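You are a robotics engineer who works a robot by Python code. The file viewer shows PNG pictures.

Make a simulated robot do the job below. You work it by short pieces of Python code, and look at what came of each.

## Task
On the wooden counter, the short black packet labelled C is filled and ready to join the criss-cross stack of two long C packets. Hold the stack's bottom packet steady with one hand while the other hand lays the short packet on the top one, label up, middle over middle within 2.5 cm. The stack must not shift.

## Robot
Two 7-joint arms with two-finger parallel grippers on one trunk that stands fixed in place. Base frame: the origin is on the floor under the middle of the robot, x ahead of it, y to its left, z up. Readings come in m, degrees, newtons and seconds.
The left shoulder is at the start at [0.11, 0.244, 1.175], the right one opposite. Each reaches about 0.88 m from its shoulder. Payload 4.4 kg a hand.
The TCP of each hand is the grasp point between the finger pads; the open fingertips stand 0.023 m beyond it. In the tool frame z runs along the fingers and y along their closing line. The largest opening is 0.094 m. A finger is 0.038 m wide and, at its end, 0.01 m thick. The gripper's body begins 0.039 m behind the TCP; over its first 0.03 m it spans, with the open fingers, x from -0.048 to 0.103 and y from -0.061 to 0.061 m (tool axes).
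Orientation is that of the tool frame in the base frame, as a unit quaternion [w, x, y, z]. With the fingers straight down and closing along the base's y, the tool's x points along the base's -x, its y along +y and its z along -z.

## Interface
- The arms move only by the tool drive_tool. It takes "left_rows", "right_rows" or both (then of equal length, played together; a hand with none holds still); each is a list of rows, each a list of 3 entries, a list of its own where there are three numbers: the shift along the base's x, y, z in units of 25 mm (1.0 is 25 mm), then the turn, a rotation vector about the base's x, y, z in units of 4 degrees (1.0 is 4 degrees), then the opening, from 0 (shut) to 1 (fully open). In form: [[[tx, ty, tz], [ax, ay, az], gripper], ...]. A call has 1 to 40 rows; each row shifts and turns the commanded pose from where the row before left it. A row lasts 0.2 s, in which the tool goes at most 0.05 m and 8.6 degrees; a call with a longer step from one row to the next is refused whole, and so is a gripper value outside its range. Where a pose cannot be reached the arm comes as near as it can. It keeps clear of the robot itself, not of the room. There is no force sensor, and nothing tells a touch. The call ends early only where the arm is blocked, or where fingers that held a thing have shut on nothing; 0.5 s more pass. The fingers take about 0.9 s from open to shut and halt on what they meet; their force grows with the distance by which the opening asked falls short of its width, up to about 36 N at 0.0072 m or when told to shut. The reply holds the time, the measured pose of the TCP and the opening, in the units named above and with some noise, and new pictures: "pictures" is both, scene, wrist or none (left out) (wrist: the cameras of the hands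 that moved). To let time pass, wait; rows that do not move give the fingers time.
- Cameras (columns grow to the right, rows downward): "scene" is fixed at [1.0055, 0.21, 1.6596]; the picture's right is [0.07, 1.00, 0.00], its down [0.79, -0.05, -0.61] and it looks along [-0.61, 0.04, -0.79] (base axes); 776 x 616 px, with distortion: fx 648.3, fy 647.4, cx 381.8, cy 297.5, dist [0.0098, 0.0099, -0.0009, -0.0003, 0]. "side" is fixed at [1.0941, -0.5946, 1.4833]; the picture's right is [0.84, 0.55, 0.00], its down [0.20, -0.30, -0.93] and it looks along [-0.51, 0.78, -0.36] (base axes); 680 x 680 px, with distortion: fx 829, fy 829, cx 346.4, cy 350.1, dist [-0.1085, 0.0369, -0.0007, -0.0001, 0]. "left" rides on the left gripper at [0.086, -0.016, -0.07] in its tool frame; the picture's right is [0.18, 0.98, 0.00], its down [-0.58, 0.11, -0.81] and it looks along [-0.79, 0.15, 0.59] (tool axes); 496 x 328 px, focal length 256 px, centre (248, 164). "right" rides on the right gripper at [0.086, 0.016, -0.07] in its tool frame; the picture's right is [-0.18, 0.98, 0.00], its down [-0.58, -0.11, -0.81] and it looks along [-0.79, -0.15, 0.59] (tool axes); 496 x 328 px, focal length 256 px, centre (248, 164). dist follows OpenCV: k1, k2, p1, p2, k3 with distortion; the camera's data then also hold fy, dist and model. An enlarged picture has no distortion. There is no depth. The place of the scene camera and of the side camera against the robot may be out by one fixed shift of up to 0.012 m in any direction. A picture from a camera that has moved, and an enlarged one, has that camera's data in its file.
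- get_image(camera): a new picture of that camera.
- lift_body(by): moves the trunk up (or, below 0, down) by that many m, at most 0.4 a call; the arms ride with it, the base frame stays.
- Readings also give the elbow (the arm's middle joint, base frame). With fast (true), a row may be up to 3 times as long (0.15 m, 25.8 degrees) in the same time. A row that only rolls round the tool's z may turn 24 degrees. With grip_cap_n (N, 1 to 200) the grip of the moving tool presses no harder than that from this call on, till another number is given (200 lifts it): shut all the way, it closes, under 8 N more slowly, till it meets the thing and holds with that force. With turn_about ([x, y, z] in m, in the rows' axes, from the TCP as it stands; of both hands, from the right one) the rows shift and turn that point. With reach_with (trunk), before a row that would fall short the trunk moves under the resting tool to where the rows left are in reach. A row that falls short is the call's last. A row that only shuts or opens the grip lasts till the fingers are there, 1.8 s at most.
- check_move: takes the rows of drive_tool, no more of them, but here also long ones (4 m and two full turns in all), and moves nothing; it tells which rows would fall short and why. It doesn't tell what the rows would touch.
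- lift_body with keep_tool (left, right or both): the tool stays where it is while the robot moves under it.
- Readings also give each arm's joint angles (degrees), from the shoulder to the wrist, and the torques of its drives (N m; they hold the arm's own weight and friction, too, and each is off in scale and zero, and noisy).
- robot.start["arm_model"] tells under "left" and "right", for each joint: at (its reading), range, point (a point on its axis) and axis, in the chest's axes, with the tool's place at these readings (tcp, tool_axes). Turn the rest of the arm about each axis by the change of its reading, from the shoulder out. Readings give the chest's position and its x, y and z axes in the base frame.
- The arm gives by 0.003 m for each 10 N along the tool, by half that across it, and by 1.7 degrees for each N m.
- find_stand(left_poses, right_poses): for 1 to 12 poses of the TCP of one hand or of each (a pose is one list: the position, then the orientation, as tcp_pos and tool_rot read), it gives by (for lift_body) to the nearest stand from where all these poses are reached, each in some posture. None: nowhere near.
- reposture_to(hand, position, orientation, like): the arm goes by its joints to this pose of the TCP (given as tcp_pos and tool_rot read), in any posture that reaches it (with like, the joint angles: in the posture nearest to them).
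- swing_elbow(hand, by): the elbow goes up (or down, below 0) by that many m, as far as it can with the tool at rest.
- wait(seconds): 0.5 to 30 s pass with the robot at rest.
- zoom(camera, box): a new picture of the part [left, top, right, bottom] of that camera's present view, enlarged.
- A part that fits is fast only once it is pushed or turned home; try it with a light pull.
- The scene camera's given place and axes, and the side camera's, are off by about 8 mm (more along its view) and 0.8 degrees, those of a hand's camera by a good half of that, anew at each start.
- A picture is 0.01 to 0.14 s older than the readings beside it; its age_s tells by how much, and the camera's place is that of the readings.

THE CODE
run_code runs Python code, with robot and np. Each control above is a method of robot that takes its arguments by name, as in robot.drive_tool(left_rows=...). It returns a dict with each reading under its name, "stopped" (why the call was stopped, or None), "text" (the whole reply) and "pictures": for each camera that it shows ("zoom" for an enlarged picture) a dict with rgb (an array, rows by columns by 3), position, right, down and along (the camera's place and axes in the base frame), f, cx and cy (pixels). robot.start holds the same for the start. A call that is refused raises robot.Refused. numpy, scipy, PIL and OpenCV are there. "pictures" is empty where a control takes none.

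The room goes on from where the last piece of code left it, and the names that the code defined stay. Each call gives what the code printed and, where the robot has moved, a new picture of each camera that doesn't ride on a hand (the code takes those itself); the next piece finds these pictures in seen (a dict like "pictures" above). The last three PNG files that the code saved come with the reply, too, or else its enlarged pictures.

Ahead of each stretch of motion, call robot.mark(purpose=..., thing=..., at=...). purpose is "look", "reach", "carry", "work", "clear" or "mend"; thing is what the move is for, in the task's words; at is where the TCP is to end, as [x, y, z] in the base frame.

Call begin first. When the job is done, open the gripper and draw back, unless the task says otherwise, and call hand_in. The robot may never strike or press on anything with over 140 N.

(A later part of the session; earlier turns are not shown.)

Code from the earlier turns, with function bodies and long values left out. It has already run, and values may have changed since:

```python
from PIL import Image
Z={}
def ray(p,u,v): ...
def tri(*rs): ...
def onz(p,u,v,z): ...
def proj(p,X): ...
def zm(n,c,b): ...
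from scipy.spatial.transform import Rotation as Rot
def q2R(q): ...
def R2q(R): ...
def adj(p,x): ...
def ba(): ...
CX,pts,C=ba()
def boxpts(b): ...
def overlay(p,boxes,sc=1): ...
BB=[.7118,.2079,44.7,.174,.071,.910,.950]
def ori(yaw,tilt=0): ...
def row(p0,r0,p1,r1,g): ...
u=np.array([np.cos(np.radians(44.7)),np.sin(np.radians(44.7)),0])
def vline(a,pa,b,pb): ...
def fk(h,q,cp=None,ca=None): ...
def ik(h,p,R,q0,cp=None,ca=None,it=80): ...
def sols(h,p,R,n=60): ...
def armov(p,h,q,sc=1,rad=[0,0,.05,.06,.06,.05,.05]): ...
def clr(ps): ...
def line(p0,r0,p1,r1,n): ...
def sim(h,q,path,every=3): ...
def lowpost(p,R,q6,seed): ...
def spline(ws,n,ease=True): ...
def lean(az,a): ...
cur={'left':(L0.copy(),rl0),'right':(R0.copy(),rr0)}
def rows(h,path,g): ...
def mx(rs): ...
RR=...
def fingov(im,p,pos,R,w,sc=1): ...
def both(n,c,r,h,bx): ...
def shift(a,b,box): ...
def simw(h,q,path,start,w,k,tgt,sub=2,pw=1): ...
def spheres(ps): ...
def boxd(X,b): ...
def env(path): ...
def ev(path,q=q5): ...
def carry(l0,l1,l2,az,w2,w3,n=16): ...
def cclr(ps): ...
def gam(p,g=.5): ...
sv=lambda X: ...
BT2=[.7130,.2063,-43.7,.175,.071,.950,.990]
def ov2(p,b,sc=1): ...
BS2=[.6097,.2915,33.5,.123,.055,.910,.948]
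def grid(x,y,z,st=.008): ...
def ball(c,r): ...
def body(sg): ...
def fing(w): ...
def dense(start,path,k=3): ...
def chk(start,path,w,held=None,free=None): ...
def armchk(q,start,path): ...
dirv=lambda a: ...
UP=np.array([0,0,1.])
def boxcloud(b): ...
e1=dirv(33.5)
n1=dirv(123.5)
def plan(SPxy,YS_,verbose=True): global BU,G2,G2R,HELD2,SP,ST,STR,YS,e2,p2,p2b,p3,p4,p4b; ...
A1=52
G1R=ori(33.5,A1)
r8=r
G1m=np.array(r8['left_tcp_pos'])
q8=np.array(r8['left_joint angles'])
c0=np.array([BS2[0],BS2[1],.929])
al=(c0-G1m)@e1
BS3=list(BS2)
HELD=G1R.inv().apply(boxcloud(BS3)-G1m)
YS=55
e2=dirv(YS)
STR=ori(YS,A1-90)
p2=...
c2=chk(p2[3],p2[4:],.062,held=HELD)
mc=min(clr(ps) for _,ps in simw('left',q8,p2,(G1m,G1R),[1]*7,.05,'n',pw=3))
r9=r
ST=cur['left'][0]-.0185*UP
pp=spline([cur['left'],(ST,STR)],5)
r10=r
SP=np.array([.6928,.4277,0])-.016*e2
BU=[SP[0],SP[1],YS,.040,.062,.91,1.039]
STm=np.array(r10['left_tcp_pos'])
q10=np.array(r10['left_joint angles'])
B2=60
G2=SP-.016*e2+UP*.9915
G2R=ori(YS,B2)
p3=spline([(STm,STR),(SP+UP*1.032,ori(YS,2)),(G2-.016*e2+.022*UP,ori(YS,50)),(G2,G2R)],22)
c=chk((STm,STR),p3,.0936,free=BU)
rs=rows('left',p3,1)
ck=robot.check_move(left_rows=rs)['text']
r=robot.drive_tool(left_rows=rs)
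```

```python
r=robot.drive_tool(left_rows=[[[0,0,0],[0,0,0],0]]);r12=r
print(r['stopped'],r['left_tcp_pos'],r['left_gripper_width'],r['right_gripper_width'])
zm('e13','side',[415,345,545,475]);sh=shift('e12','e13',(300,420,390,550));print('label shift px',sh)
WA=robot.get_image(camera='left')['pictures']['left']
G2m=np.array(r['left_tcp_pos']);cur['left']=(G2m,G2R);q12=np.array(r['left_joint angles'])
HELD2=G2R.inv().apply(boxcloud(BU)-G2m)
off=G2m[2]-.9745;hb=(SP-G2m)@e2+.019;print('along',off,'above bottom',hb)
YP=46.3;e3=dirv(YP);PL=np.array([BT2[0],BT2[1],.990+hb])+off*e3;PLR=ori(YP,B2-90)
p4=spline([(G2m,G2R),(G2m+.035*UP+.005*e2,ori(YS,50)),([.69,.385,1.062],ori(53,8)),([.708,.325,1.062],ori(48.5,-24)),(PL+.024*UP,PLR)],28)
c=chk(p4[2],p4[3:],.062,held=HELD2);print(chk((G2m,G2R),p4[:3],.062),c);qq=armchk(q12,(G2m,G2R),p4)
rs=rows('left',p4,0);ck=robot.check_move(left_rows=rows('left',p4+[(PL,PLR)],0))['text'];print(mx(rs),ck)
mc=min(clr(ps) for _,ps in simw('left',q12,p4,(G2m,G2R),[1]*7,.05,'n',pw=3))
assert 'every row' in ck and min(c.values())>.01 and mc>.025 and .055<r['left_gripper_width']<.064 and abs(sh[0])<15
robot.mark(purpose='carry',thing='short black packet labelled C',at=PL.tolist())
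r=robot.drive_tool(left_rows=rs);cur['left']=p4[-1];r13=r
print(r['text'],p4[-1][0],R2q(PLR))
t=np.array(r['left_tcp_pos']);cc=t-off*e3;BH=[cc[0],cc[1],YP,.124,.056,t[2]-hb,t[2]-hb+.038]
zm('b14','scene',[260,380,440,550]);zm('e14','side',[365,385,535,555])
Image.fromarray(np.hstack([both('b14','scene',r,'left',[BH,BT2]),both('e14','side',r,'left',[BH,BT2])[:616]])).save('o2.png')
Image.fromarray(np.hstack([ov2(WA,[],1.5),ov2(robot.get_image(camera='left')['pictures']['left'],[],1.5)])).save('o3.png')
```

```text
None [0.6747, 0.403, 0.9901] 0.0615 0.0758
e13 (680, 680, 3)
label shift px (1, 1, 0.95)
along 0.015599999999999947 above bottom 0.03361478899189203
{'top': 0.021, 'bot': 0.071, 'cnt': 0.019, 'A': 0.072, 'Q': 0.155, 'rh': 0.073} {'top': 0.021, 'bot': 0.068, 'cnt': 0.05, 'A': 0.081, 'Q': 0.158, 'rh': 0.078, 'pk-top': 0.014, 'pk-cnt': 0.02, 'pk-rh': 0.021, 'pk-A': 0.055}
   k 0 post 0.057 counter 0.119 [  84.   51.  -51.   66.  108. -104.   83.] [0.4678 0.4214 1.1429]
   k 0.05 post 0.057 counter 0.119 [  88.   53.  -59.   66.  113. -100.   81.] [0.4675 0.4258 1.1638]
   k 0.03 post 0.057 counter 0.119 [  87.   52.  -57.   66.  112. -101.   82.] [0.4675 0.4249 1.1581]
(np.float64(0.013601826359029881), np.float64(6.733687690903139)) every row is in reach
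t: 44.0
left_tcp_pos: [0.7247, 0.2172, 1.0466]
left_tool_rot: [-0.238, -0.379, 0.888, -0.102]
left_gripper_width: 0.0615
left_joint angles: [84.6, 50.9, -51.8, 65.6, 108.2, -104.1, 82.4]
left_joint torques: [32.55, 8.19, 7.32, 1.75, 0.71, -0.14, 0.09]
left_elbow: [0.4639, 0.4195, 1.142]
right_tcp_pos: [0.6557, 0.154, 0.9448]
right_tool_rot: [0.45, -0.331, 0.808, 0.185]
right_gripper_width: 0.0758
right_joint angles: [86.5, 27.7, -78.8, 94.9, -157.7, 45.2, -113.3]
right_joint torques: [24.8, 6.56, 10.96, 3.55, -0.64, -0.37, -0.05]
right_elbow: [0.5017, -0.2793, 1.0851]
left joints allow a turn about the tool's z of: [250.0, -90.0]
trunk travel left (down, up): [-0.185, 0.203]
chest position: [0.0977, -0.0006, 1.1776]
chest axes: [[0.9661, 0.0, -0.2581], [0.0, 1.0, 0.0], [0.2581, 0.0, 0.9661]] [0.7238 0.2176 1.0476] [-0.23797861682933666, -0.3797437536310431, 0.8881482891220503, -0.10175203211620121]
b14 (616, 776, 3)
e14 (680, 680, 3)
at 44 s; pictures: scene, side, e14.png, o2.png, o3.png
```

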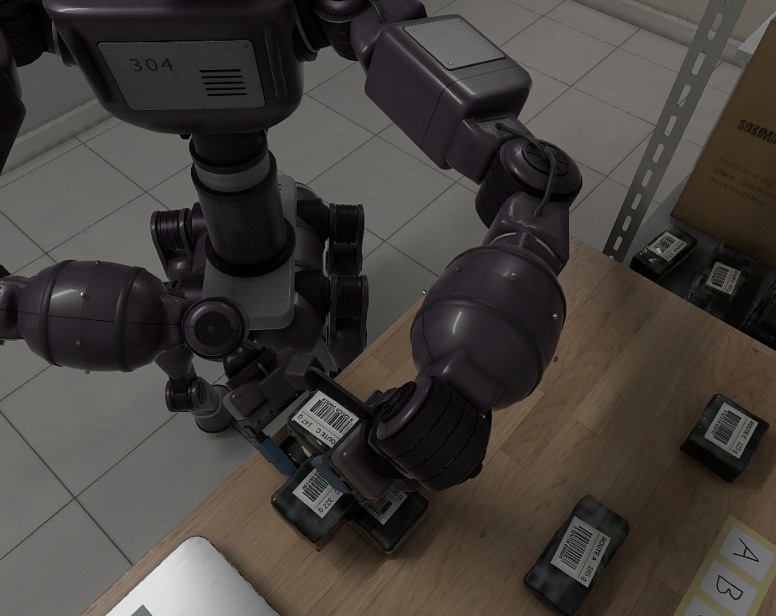

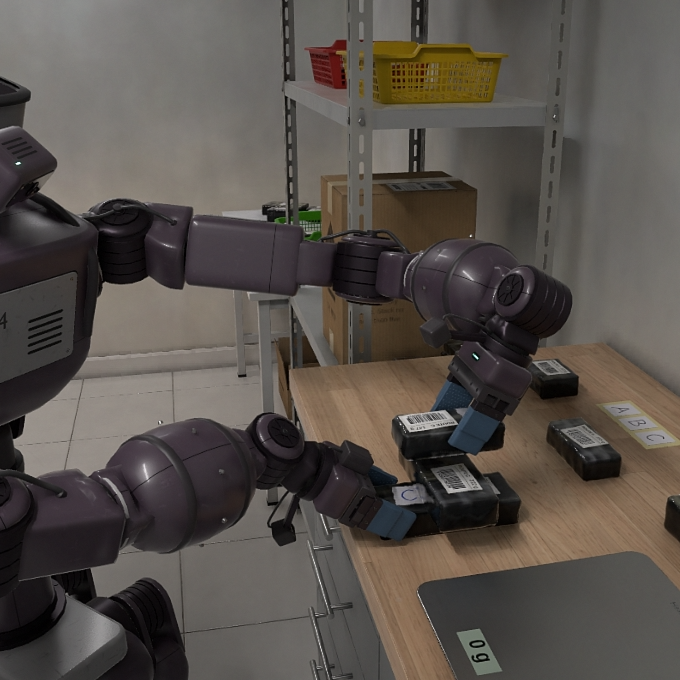

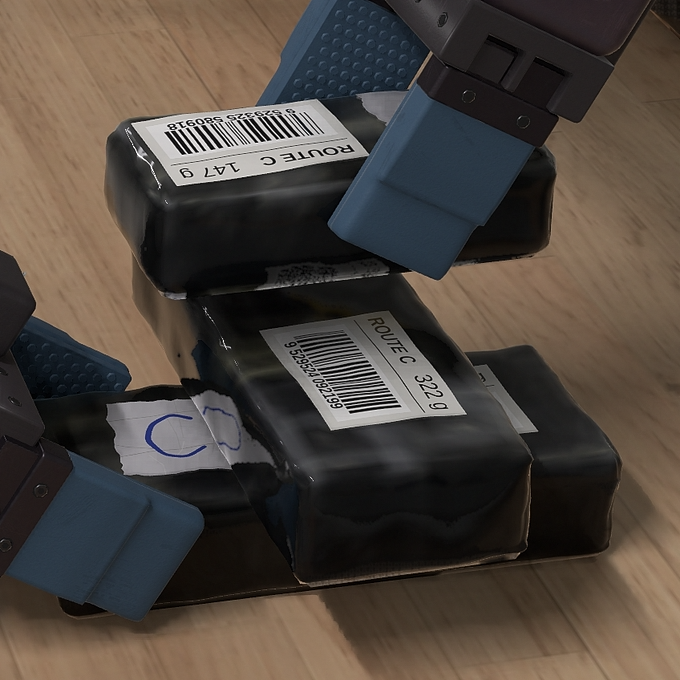

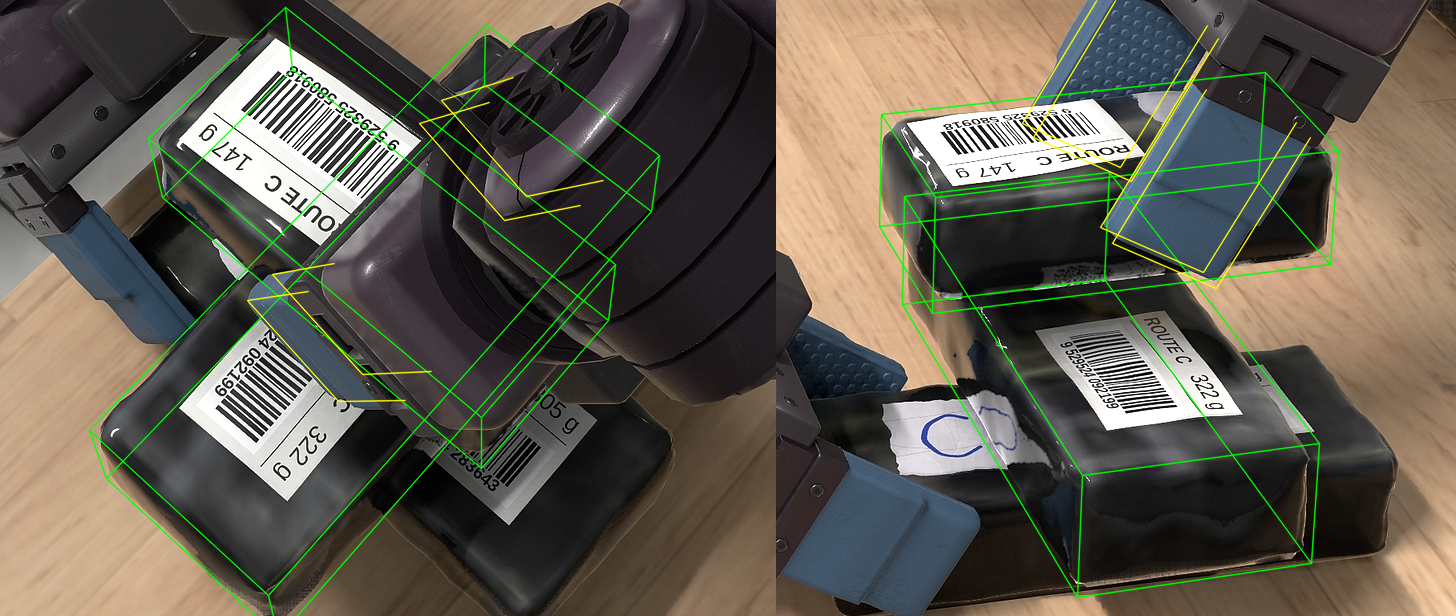

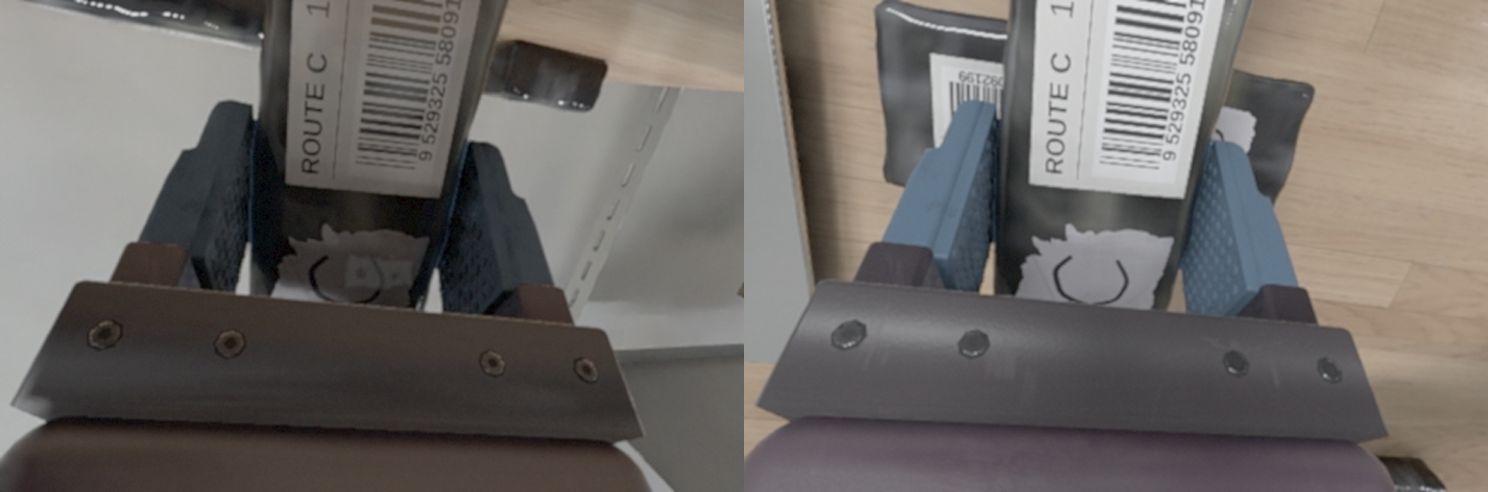

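```python
cur['left']=(np.array(r13['left_tcp_pos']),PLR)
PLf=np.array([PL[0],PL[1],1.0235])
pp=spline([cur['left'],(PLf,PLR)],7)
r=robot.drive_tool(left_rows=rows('left',pp,0));cur['left']=pp[-1];r14=r
print(r['stopped'],r['left_tcp_pos'],PLf,r['left_joint torques'],r['left_gripper_width'],r['right_gripper_width'],r['right_tcp_pos'])
zm('b15','scene',[260,380,440,550]);zm('e15','side',[365,385,535,555])
print(shift('b14','b15',(200,400,330,490)),shift('e14','e15',(300,370,460,425)))
Image.fromarray(ov2(robot.get_image(camera='right')['pictures']['right'],[],2)).save('o3.png')
```

```text
None [0.7235, 0.2168, 1.0237] [0.7238 0.2176 1.0235] [33.13, 7.92, 6.87, 1.52, 0.58, -0.29, 0.02] 0.0615 0.0758 [0.6557, 0.154, 0.9448]
b15 (616, 776, 3)
e15 (680, 680, 3)
(0, 0, 0.99) (0, 0, 1.0)
at 46 s; pictures: scene, side, b15.png, e15.png, o3.png
```

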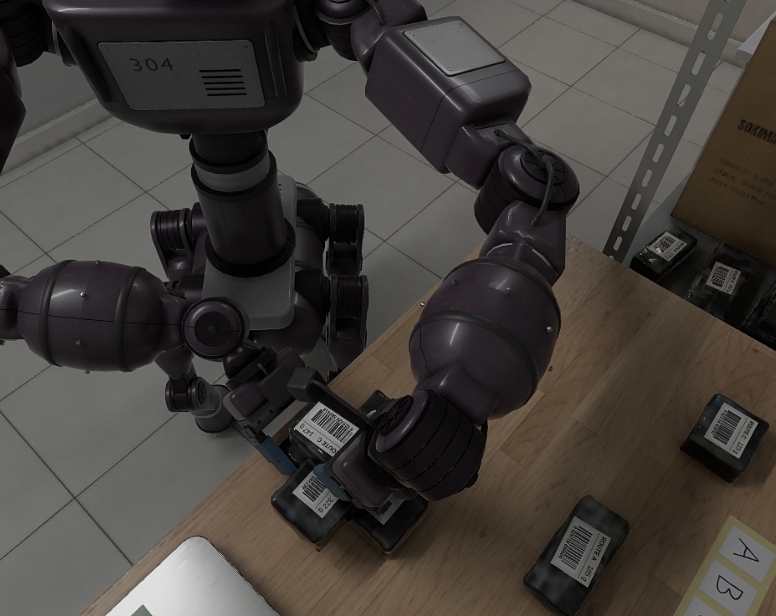

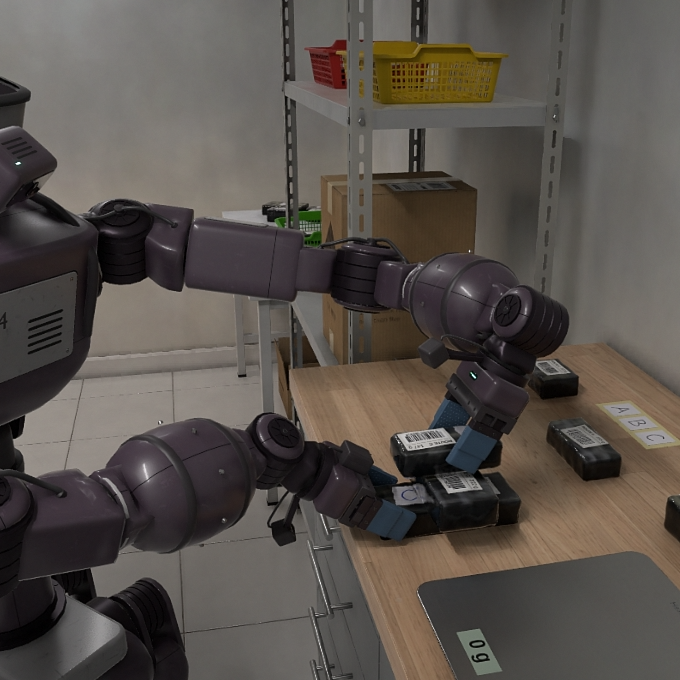

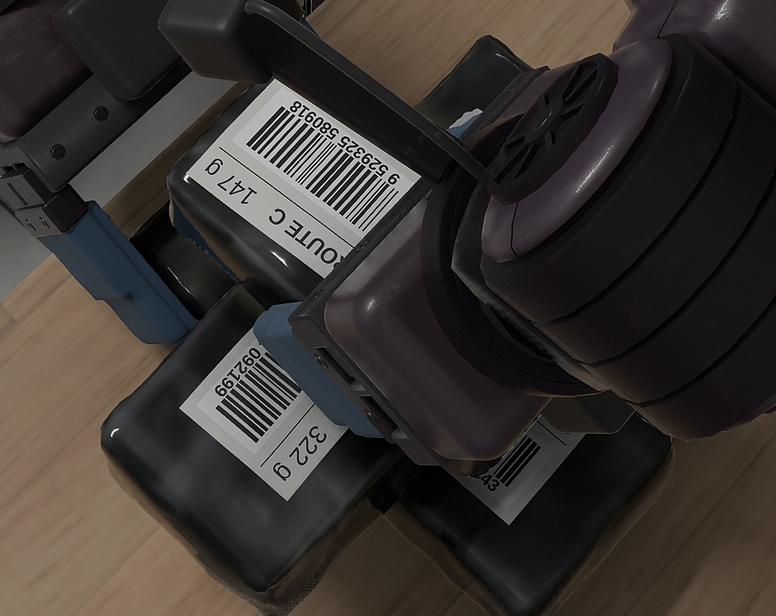

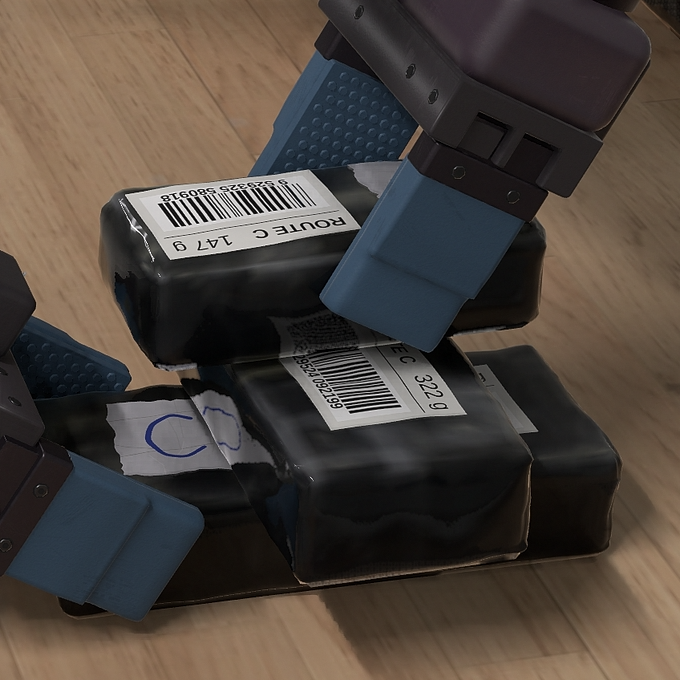

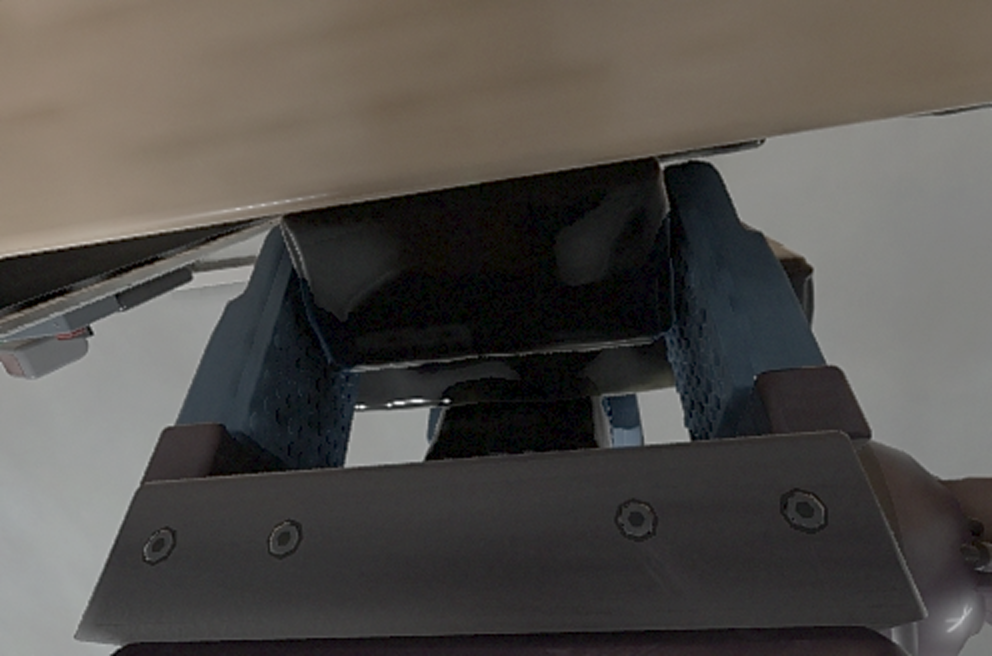

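```python
PLf=PLf-.0015*UP
r=robot.drive_tool(left_rows=rows('left',[(PLf,PLR)],0));cur['left']=(PLf,PLR)
print(r['stopped'],r['left_tcp_pos'],r['left_joint torques'])
zm('e16','side',[365,385,535,555])
LE=np.array([.70,.30,1.16]);LER=ori(46.3,-15)
p5=spline([(PLf,PLR),(PLf+.06*UP+.008*e3,PLR),(LE,LER)],11)
BF=[BT2[0],BT2[1],YP,.129,.062,.99,1.03]
c=chk((PLf,PLR),p5,.0936,free=BF);print(c);qq=armchk(np.array(r['left_joint angles']),(PLf,PLR),p5)
rs=[[[0,0,0],[0,0,0],1]]+rows('left',p5,1);ck=robot.check_move(left_rows=rs)['text'];print(ck)
assert 'every row' in ck and min(clr(ps) for _,ps in simw('left',r['left_joint angles'],p5,(PLf,PLR),[1]*7,.05,'n',pw=3))>.03
robot.mark(purpose='clear',thing='short black packet labelled C',at=LE.tolist())
r=robot.drive_tool(left_rows=rs);cur['left']=p5[-1];r15=r
print(r['stopped'],r['left_tcp_pos'],r['left_gripper_width'],r['right_gripper_width'])
zm('b17','scene',[250,370,450,570]);zm('e17','side',[365,385,535,555])
print('settle',shift('e16','e17',(150,175,340,255)),'top',shift('e14','e17',(300,370,460,425)))
```

```text
None [0.7235, 0.2168, 1.0236] [30.67, 8.15, 6.24, 1.21, 0.29, -0.13, -0.02]
e16 (680, 680, 3)
{'top': 0.006, 'bot': 0.047, 'cnt': 0.086, 'A': 0.154, 'Q': 0.307, 'rh': 0.074, 'body-pk': 0.011, 'fing-pk': 0.014}
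   k 0 post 0.157 counter 0.161 [  91.   64.  -50.   76.  104. -110.   83.] [0.4321 0.477  1.2125]
   k 0.05 post 0.152 counter 0.163 [  95.   66.  -58.   76.  108. -107.   82.] [0.4274 0.4799 1.232 ]
   k 0.03 post 0.153 counter 0.162 [  93.   65.  -55.   76.  106. -108.   83.] [0.4289 0.4792 1.2256]
every row is in reach
None [0.7004, 0.3017, 1.1616] 0.0936 0.0758
b17 (616, 776, 3)
e17 (680, 680, 3)
settle (0, 0, 0.93) top (0, 0, 1.0)
at 50 s; pictures: scene, side, e16.png, b17.png, e17.png
```

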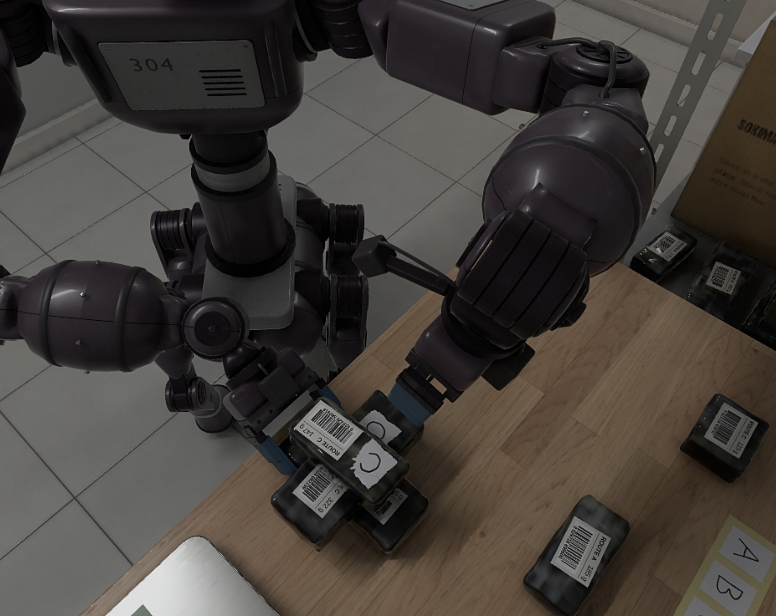

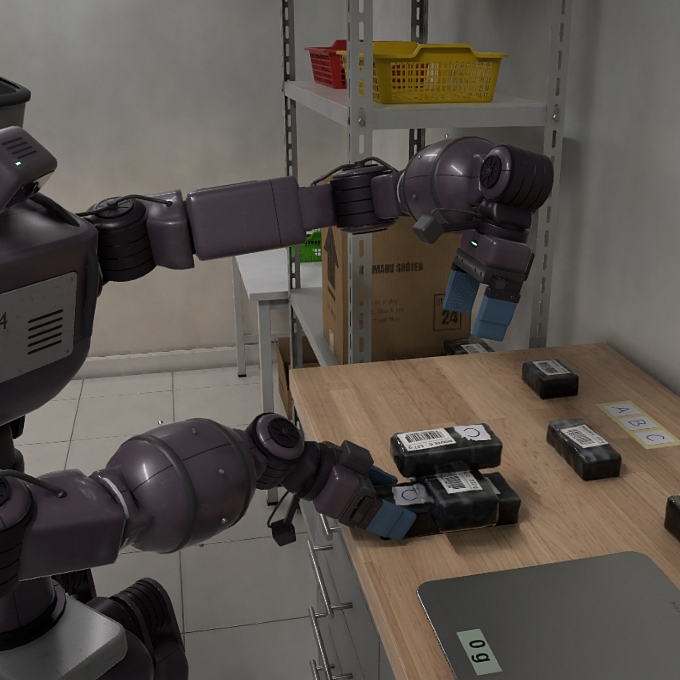

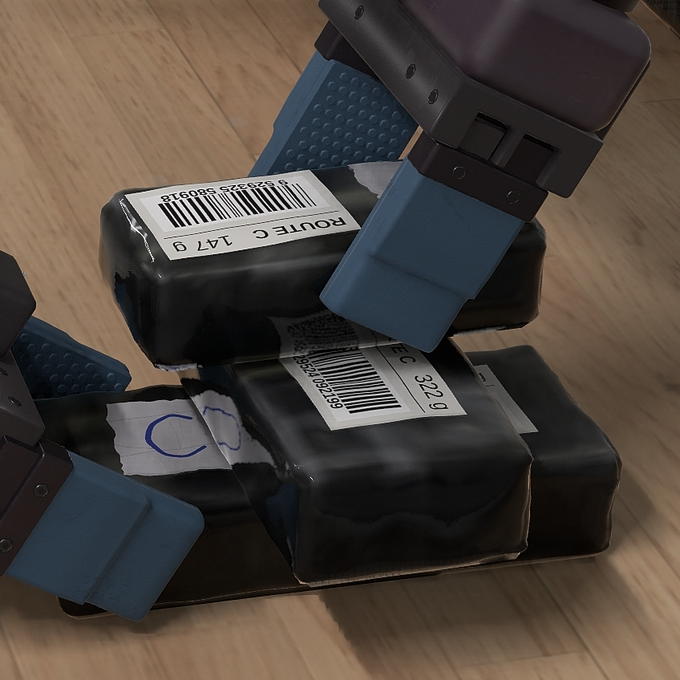

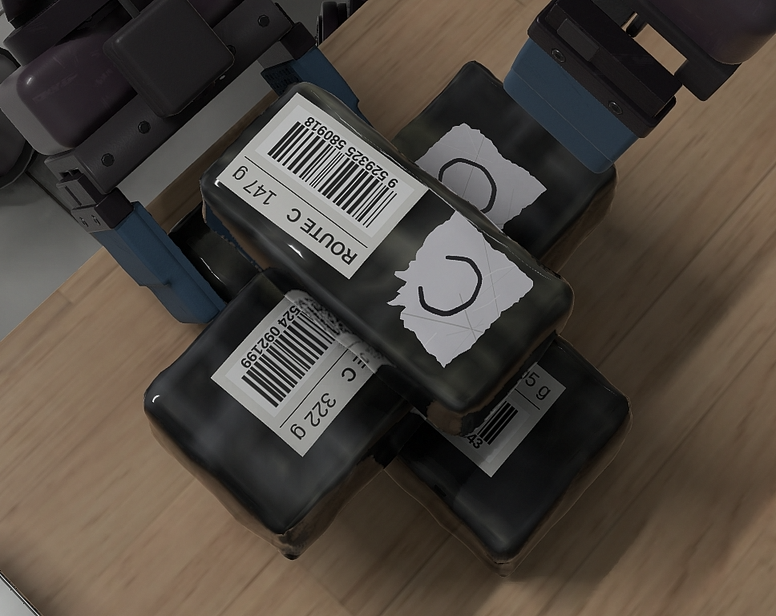

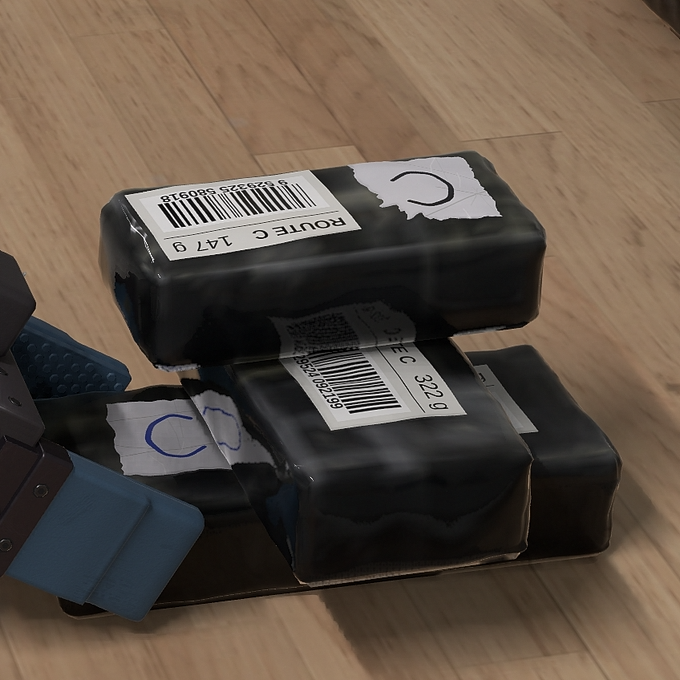

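```python
Rm=np.array(r15['right_tcp_pos']);cur['right']=(Rm,RR)
RE=Rm-.135*u+.075*UP
p6=spline([(Rm,RR),(Rm-.055*u+.022*UP,RR),(RE,ori(44.7,52))],11)
rs=[[[0,0,0],[0,0,0],1]]+rows('right',p6,1);ck=robot.check_move(right_rows=rs)['text'];print(ck)
assert 'every row' in ck
robot.mark(purpose='clear',thing="stack's bottom packet",at=RE.tolist())
r=robot.drive_tool(right_rows=rs);print(r['stopped'],r['right_tcp_pos'],r['right_gripper_width'],r['left_gripper_width'])
zm('b18','scene',[250,370,450,570]);zm('e18','side',[365,385,535,555]);zm('c2','scene',[660,380,776,496]);zm('f2','side',[500,340,680,560])
pb=adj(Z['b18'],CX['scene']);pe=adj(Z['e18'],CX['side'])
lab=np.array([tri(ray(pb,*a),ray(pe,*b))[0] for a,b in [((349,278),(361,228)),((217,178),(169,260)),((295,92),(126,196)),((429,189),(310,170))]]);print(lab)
old=np.array([pts[k] for k in['s_route_TL','s_TR','s_BR','s_BL']])
Rr,_=Rot.align_vectors(lab-lab.mean(0),old-old.mean(0));cen=lab.mean(0)+Rr.apply(np.array([.468,.4662,.929])-old.mean(0))
print('centre',cen,'offset from top packet',cen[:2]-BT2[:2],'up',Rr.apply(UP))
print('stack px(0.37mm)',shift('b','b18',(215,340,330,450)),shift('b','b18',(440,125,550,185)),shift('b','b18',(490,400,570,480)),'others',shift('c','c2',(330,110,620,420)),shift('f','f2',(240,255,395,330)))
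Image.fromarray(np.hstack([overlay(pb,[[BT2[0],BT2[1],YP,.124,.056,.99,1.028],BB]),overlay(pe,[[BT2[0],BT2[1],YP,.124,.056,.99,1.028],BB])[:616]])).save('o2.png')
```

```text
every row is in reach
None [0.5603, 0.0593, 1.0198] 0.0937 0.0936
b18 (616, 776, 3)
e18 (680, 680, 3)
c2 (616, 776, 3)
f2 (680, 680, 3)
[[0.7304 0.1948 1.0285]
 [0.6905 0.1503 1.0264]
 [0.6601 0.1772 1.0276]
 [0.6994 0.2226 1.0275]]
centre [0.7126 0.2038 1.0086] offset from top packet [-0.0004 -0.0025] up [ 0.0072 -0.0088  0.9999]
stack px(0.37mm) (-1, 6, 0.9) (-4, 2, 0.95) (1, 0, 0.93) others (0, 0, 0.99) (0, 0, 0.99)
at 53 s; pictures: scene, side, c2.png, f2.png, o2.png
```

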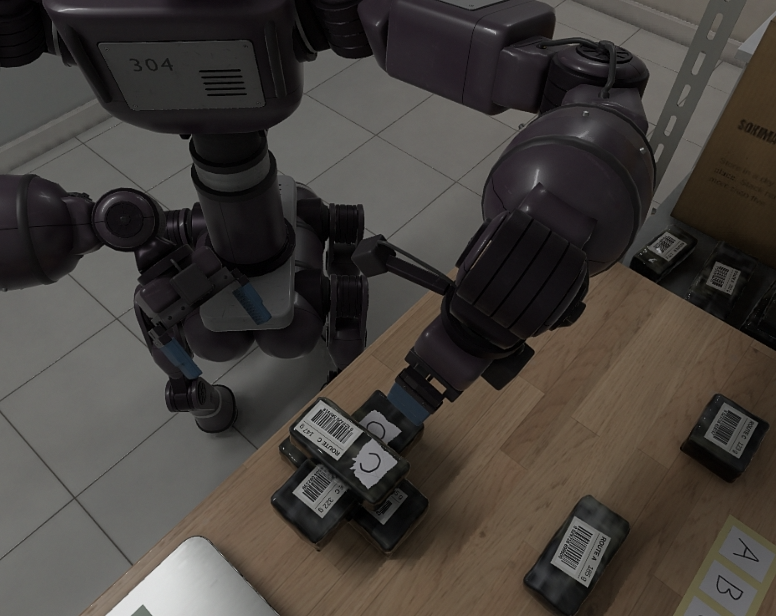

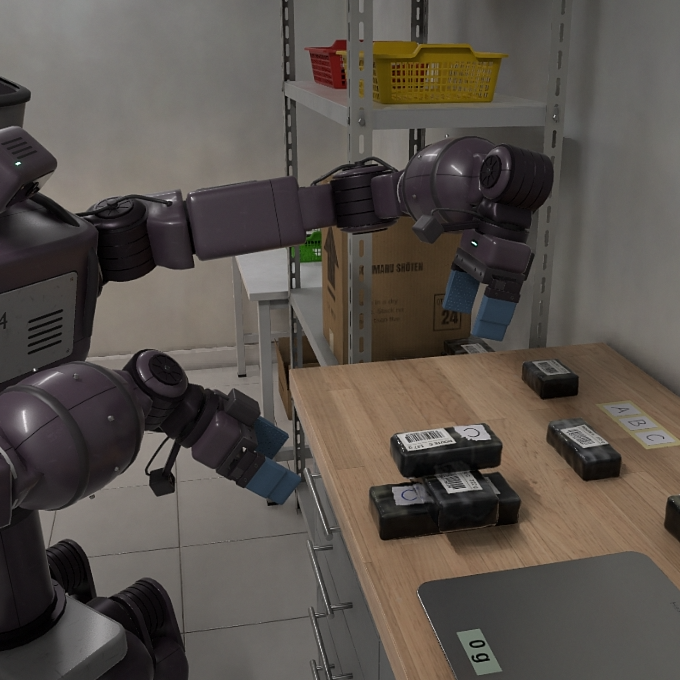

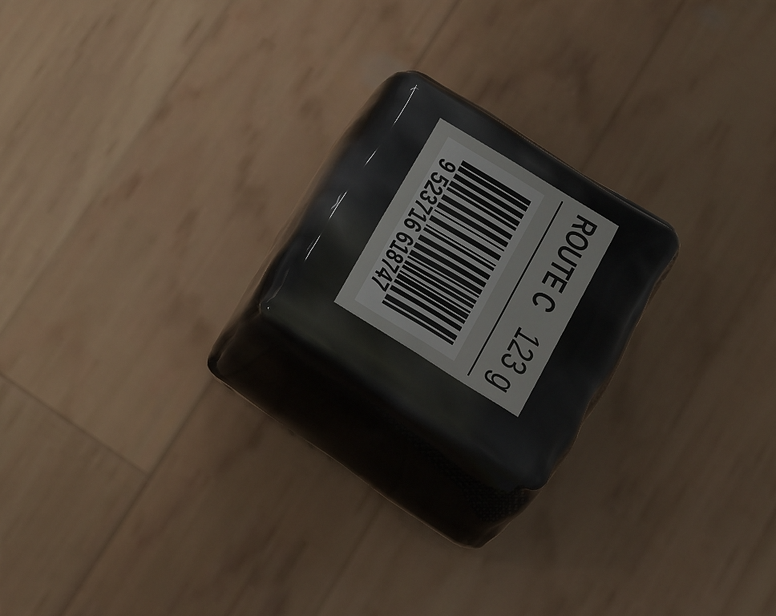

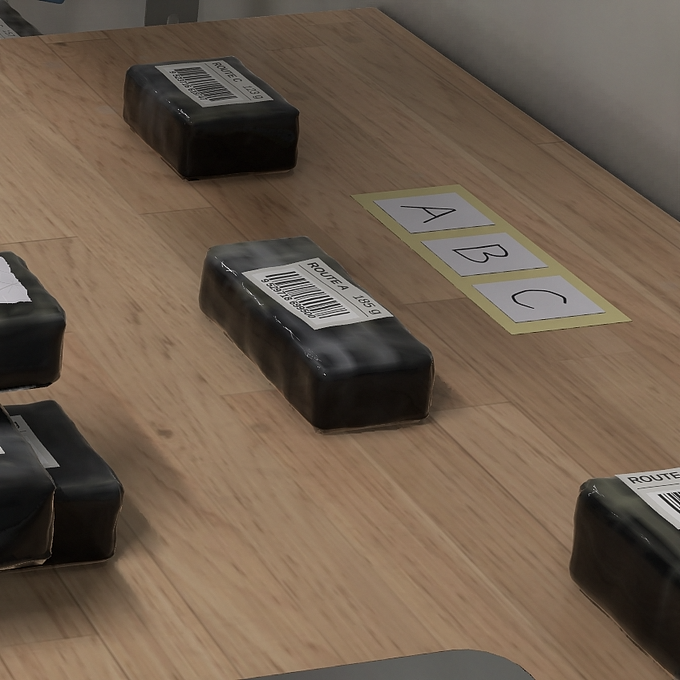

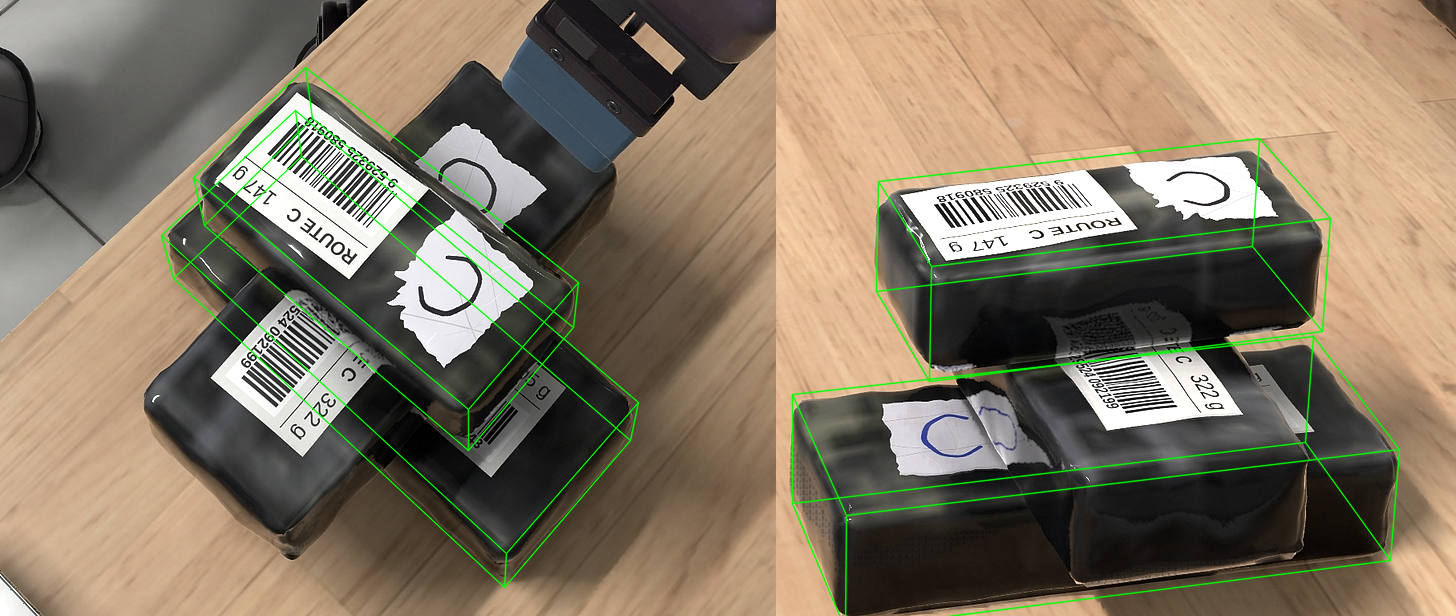

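Request:
hand_in()

```text
Handed in.
```

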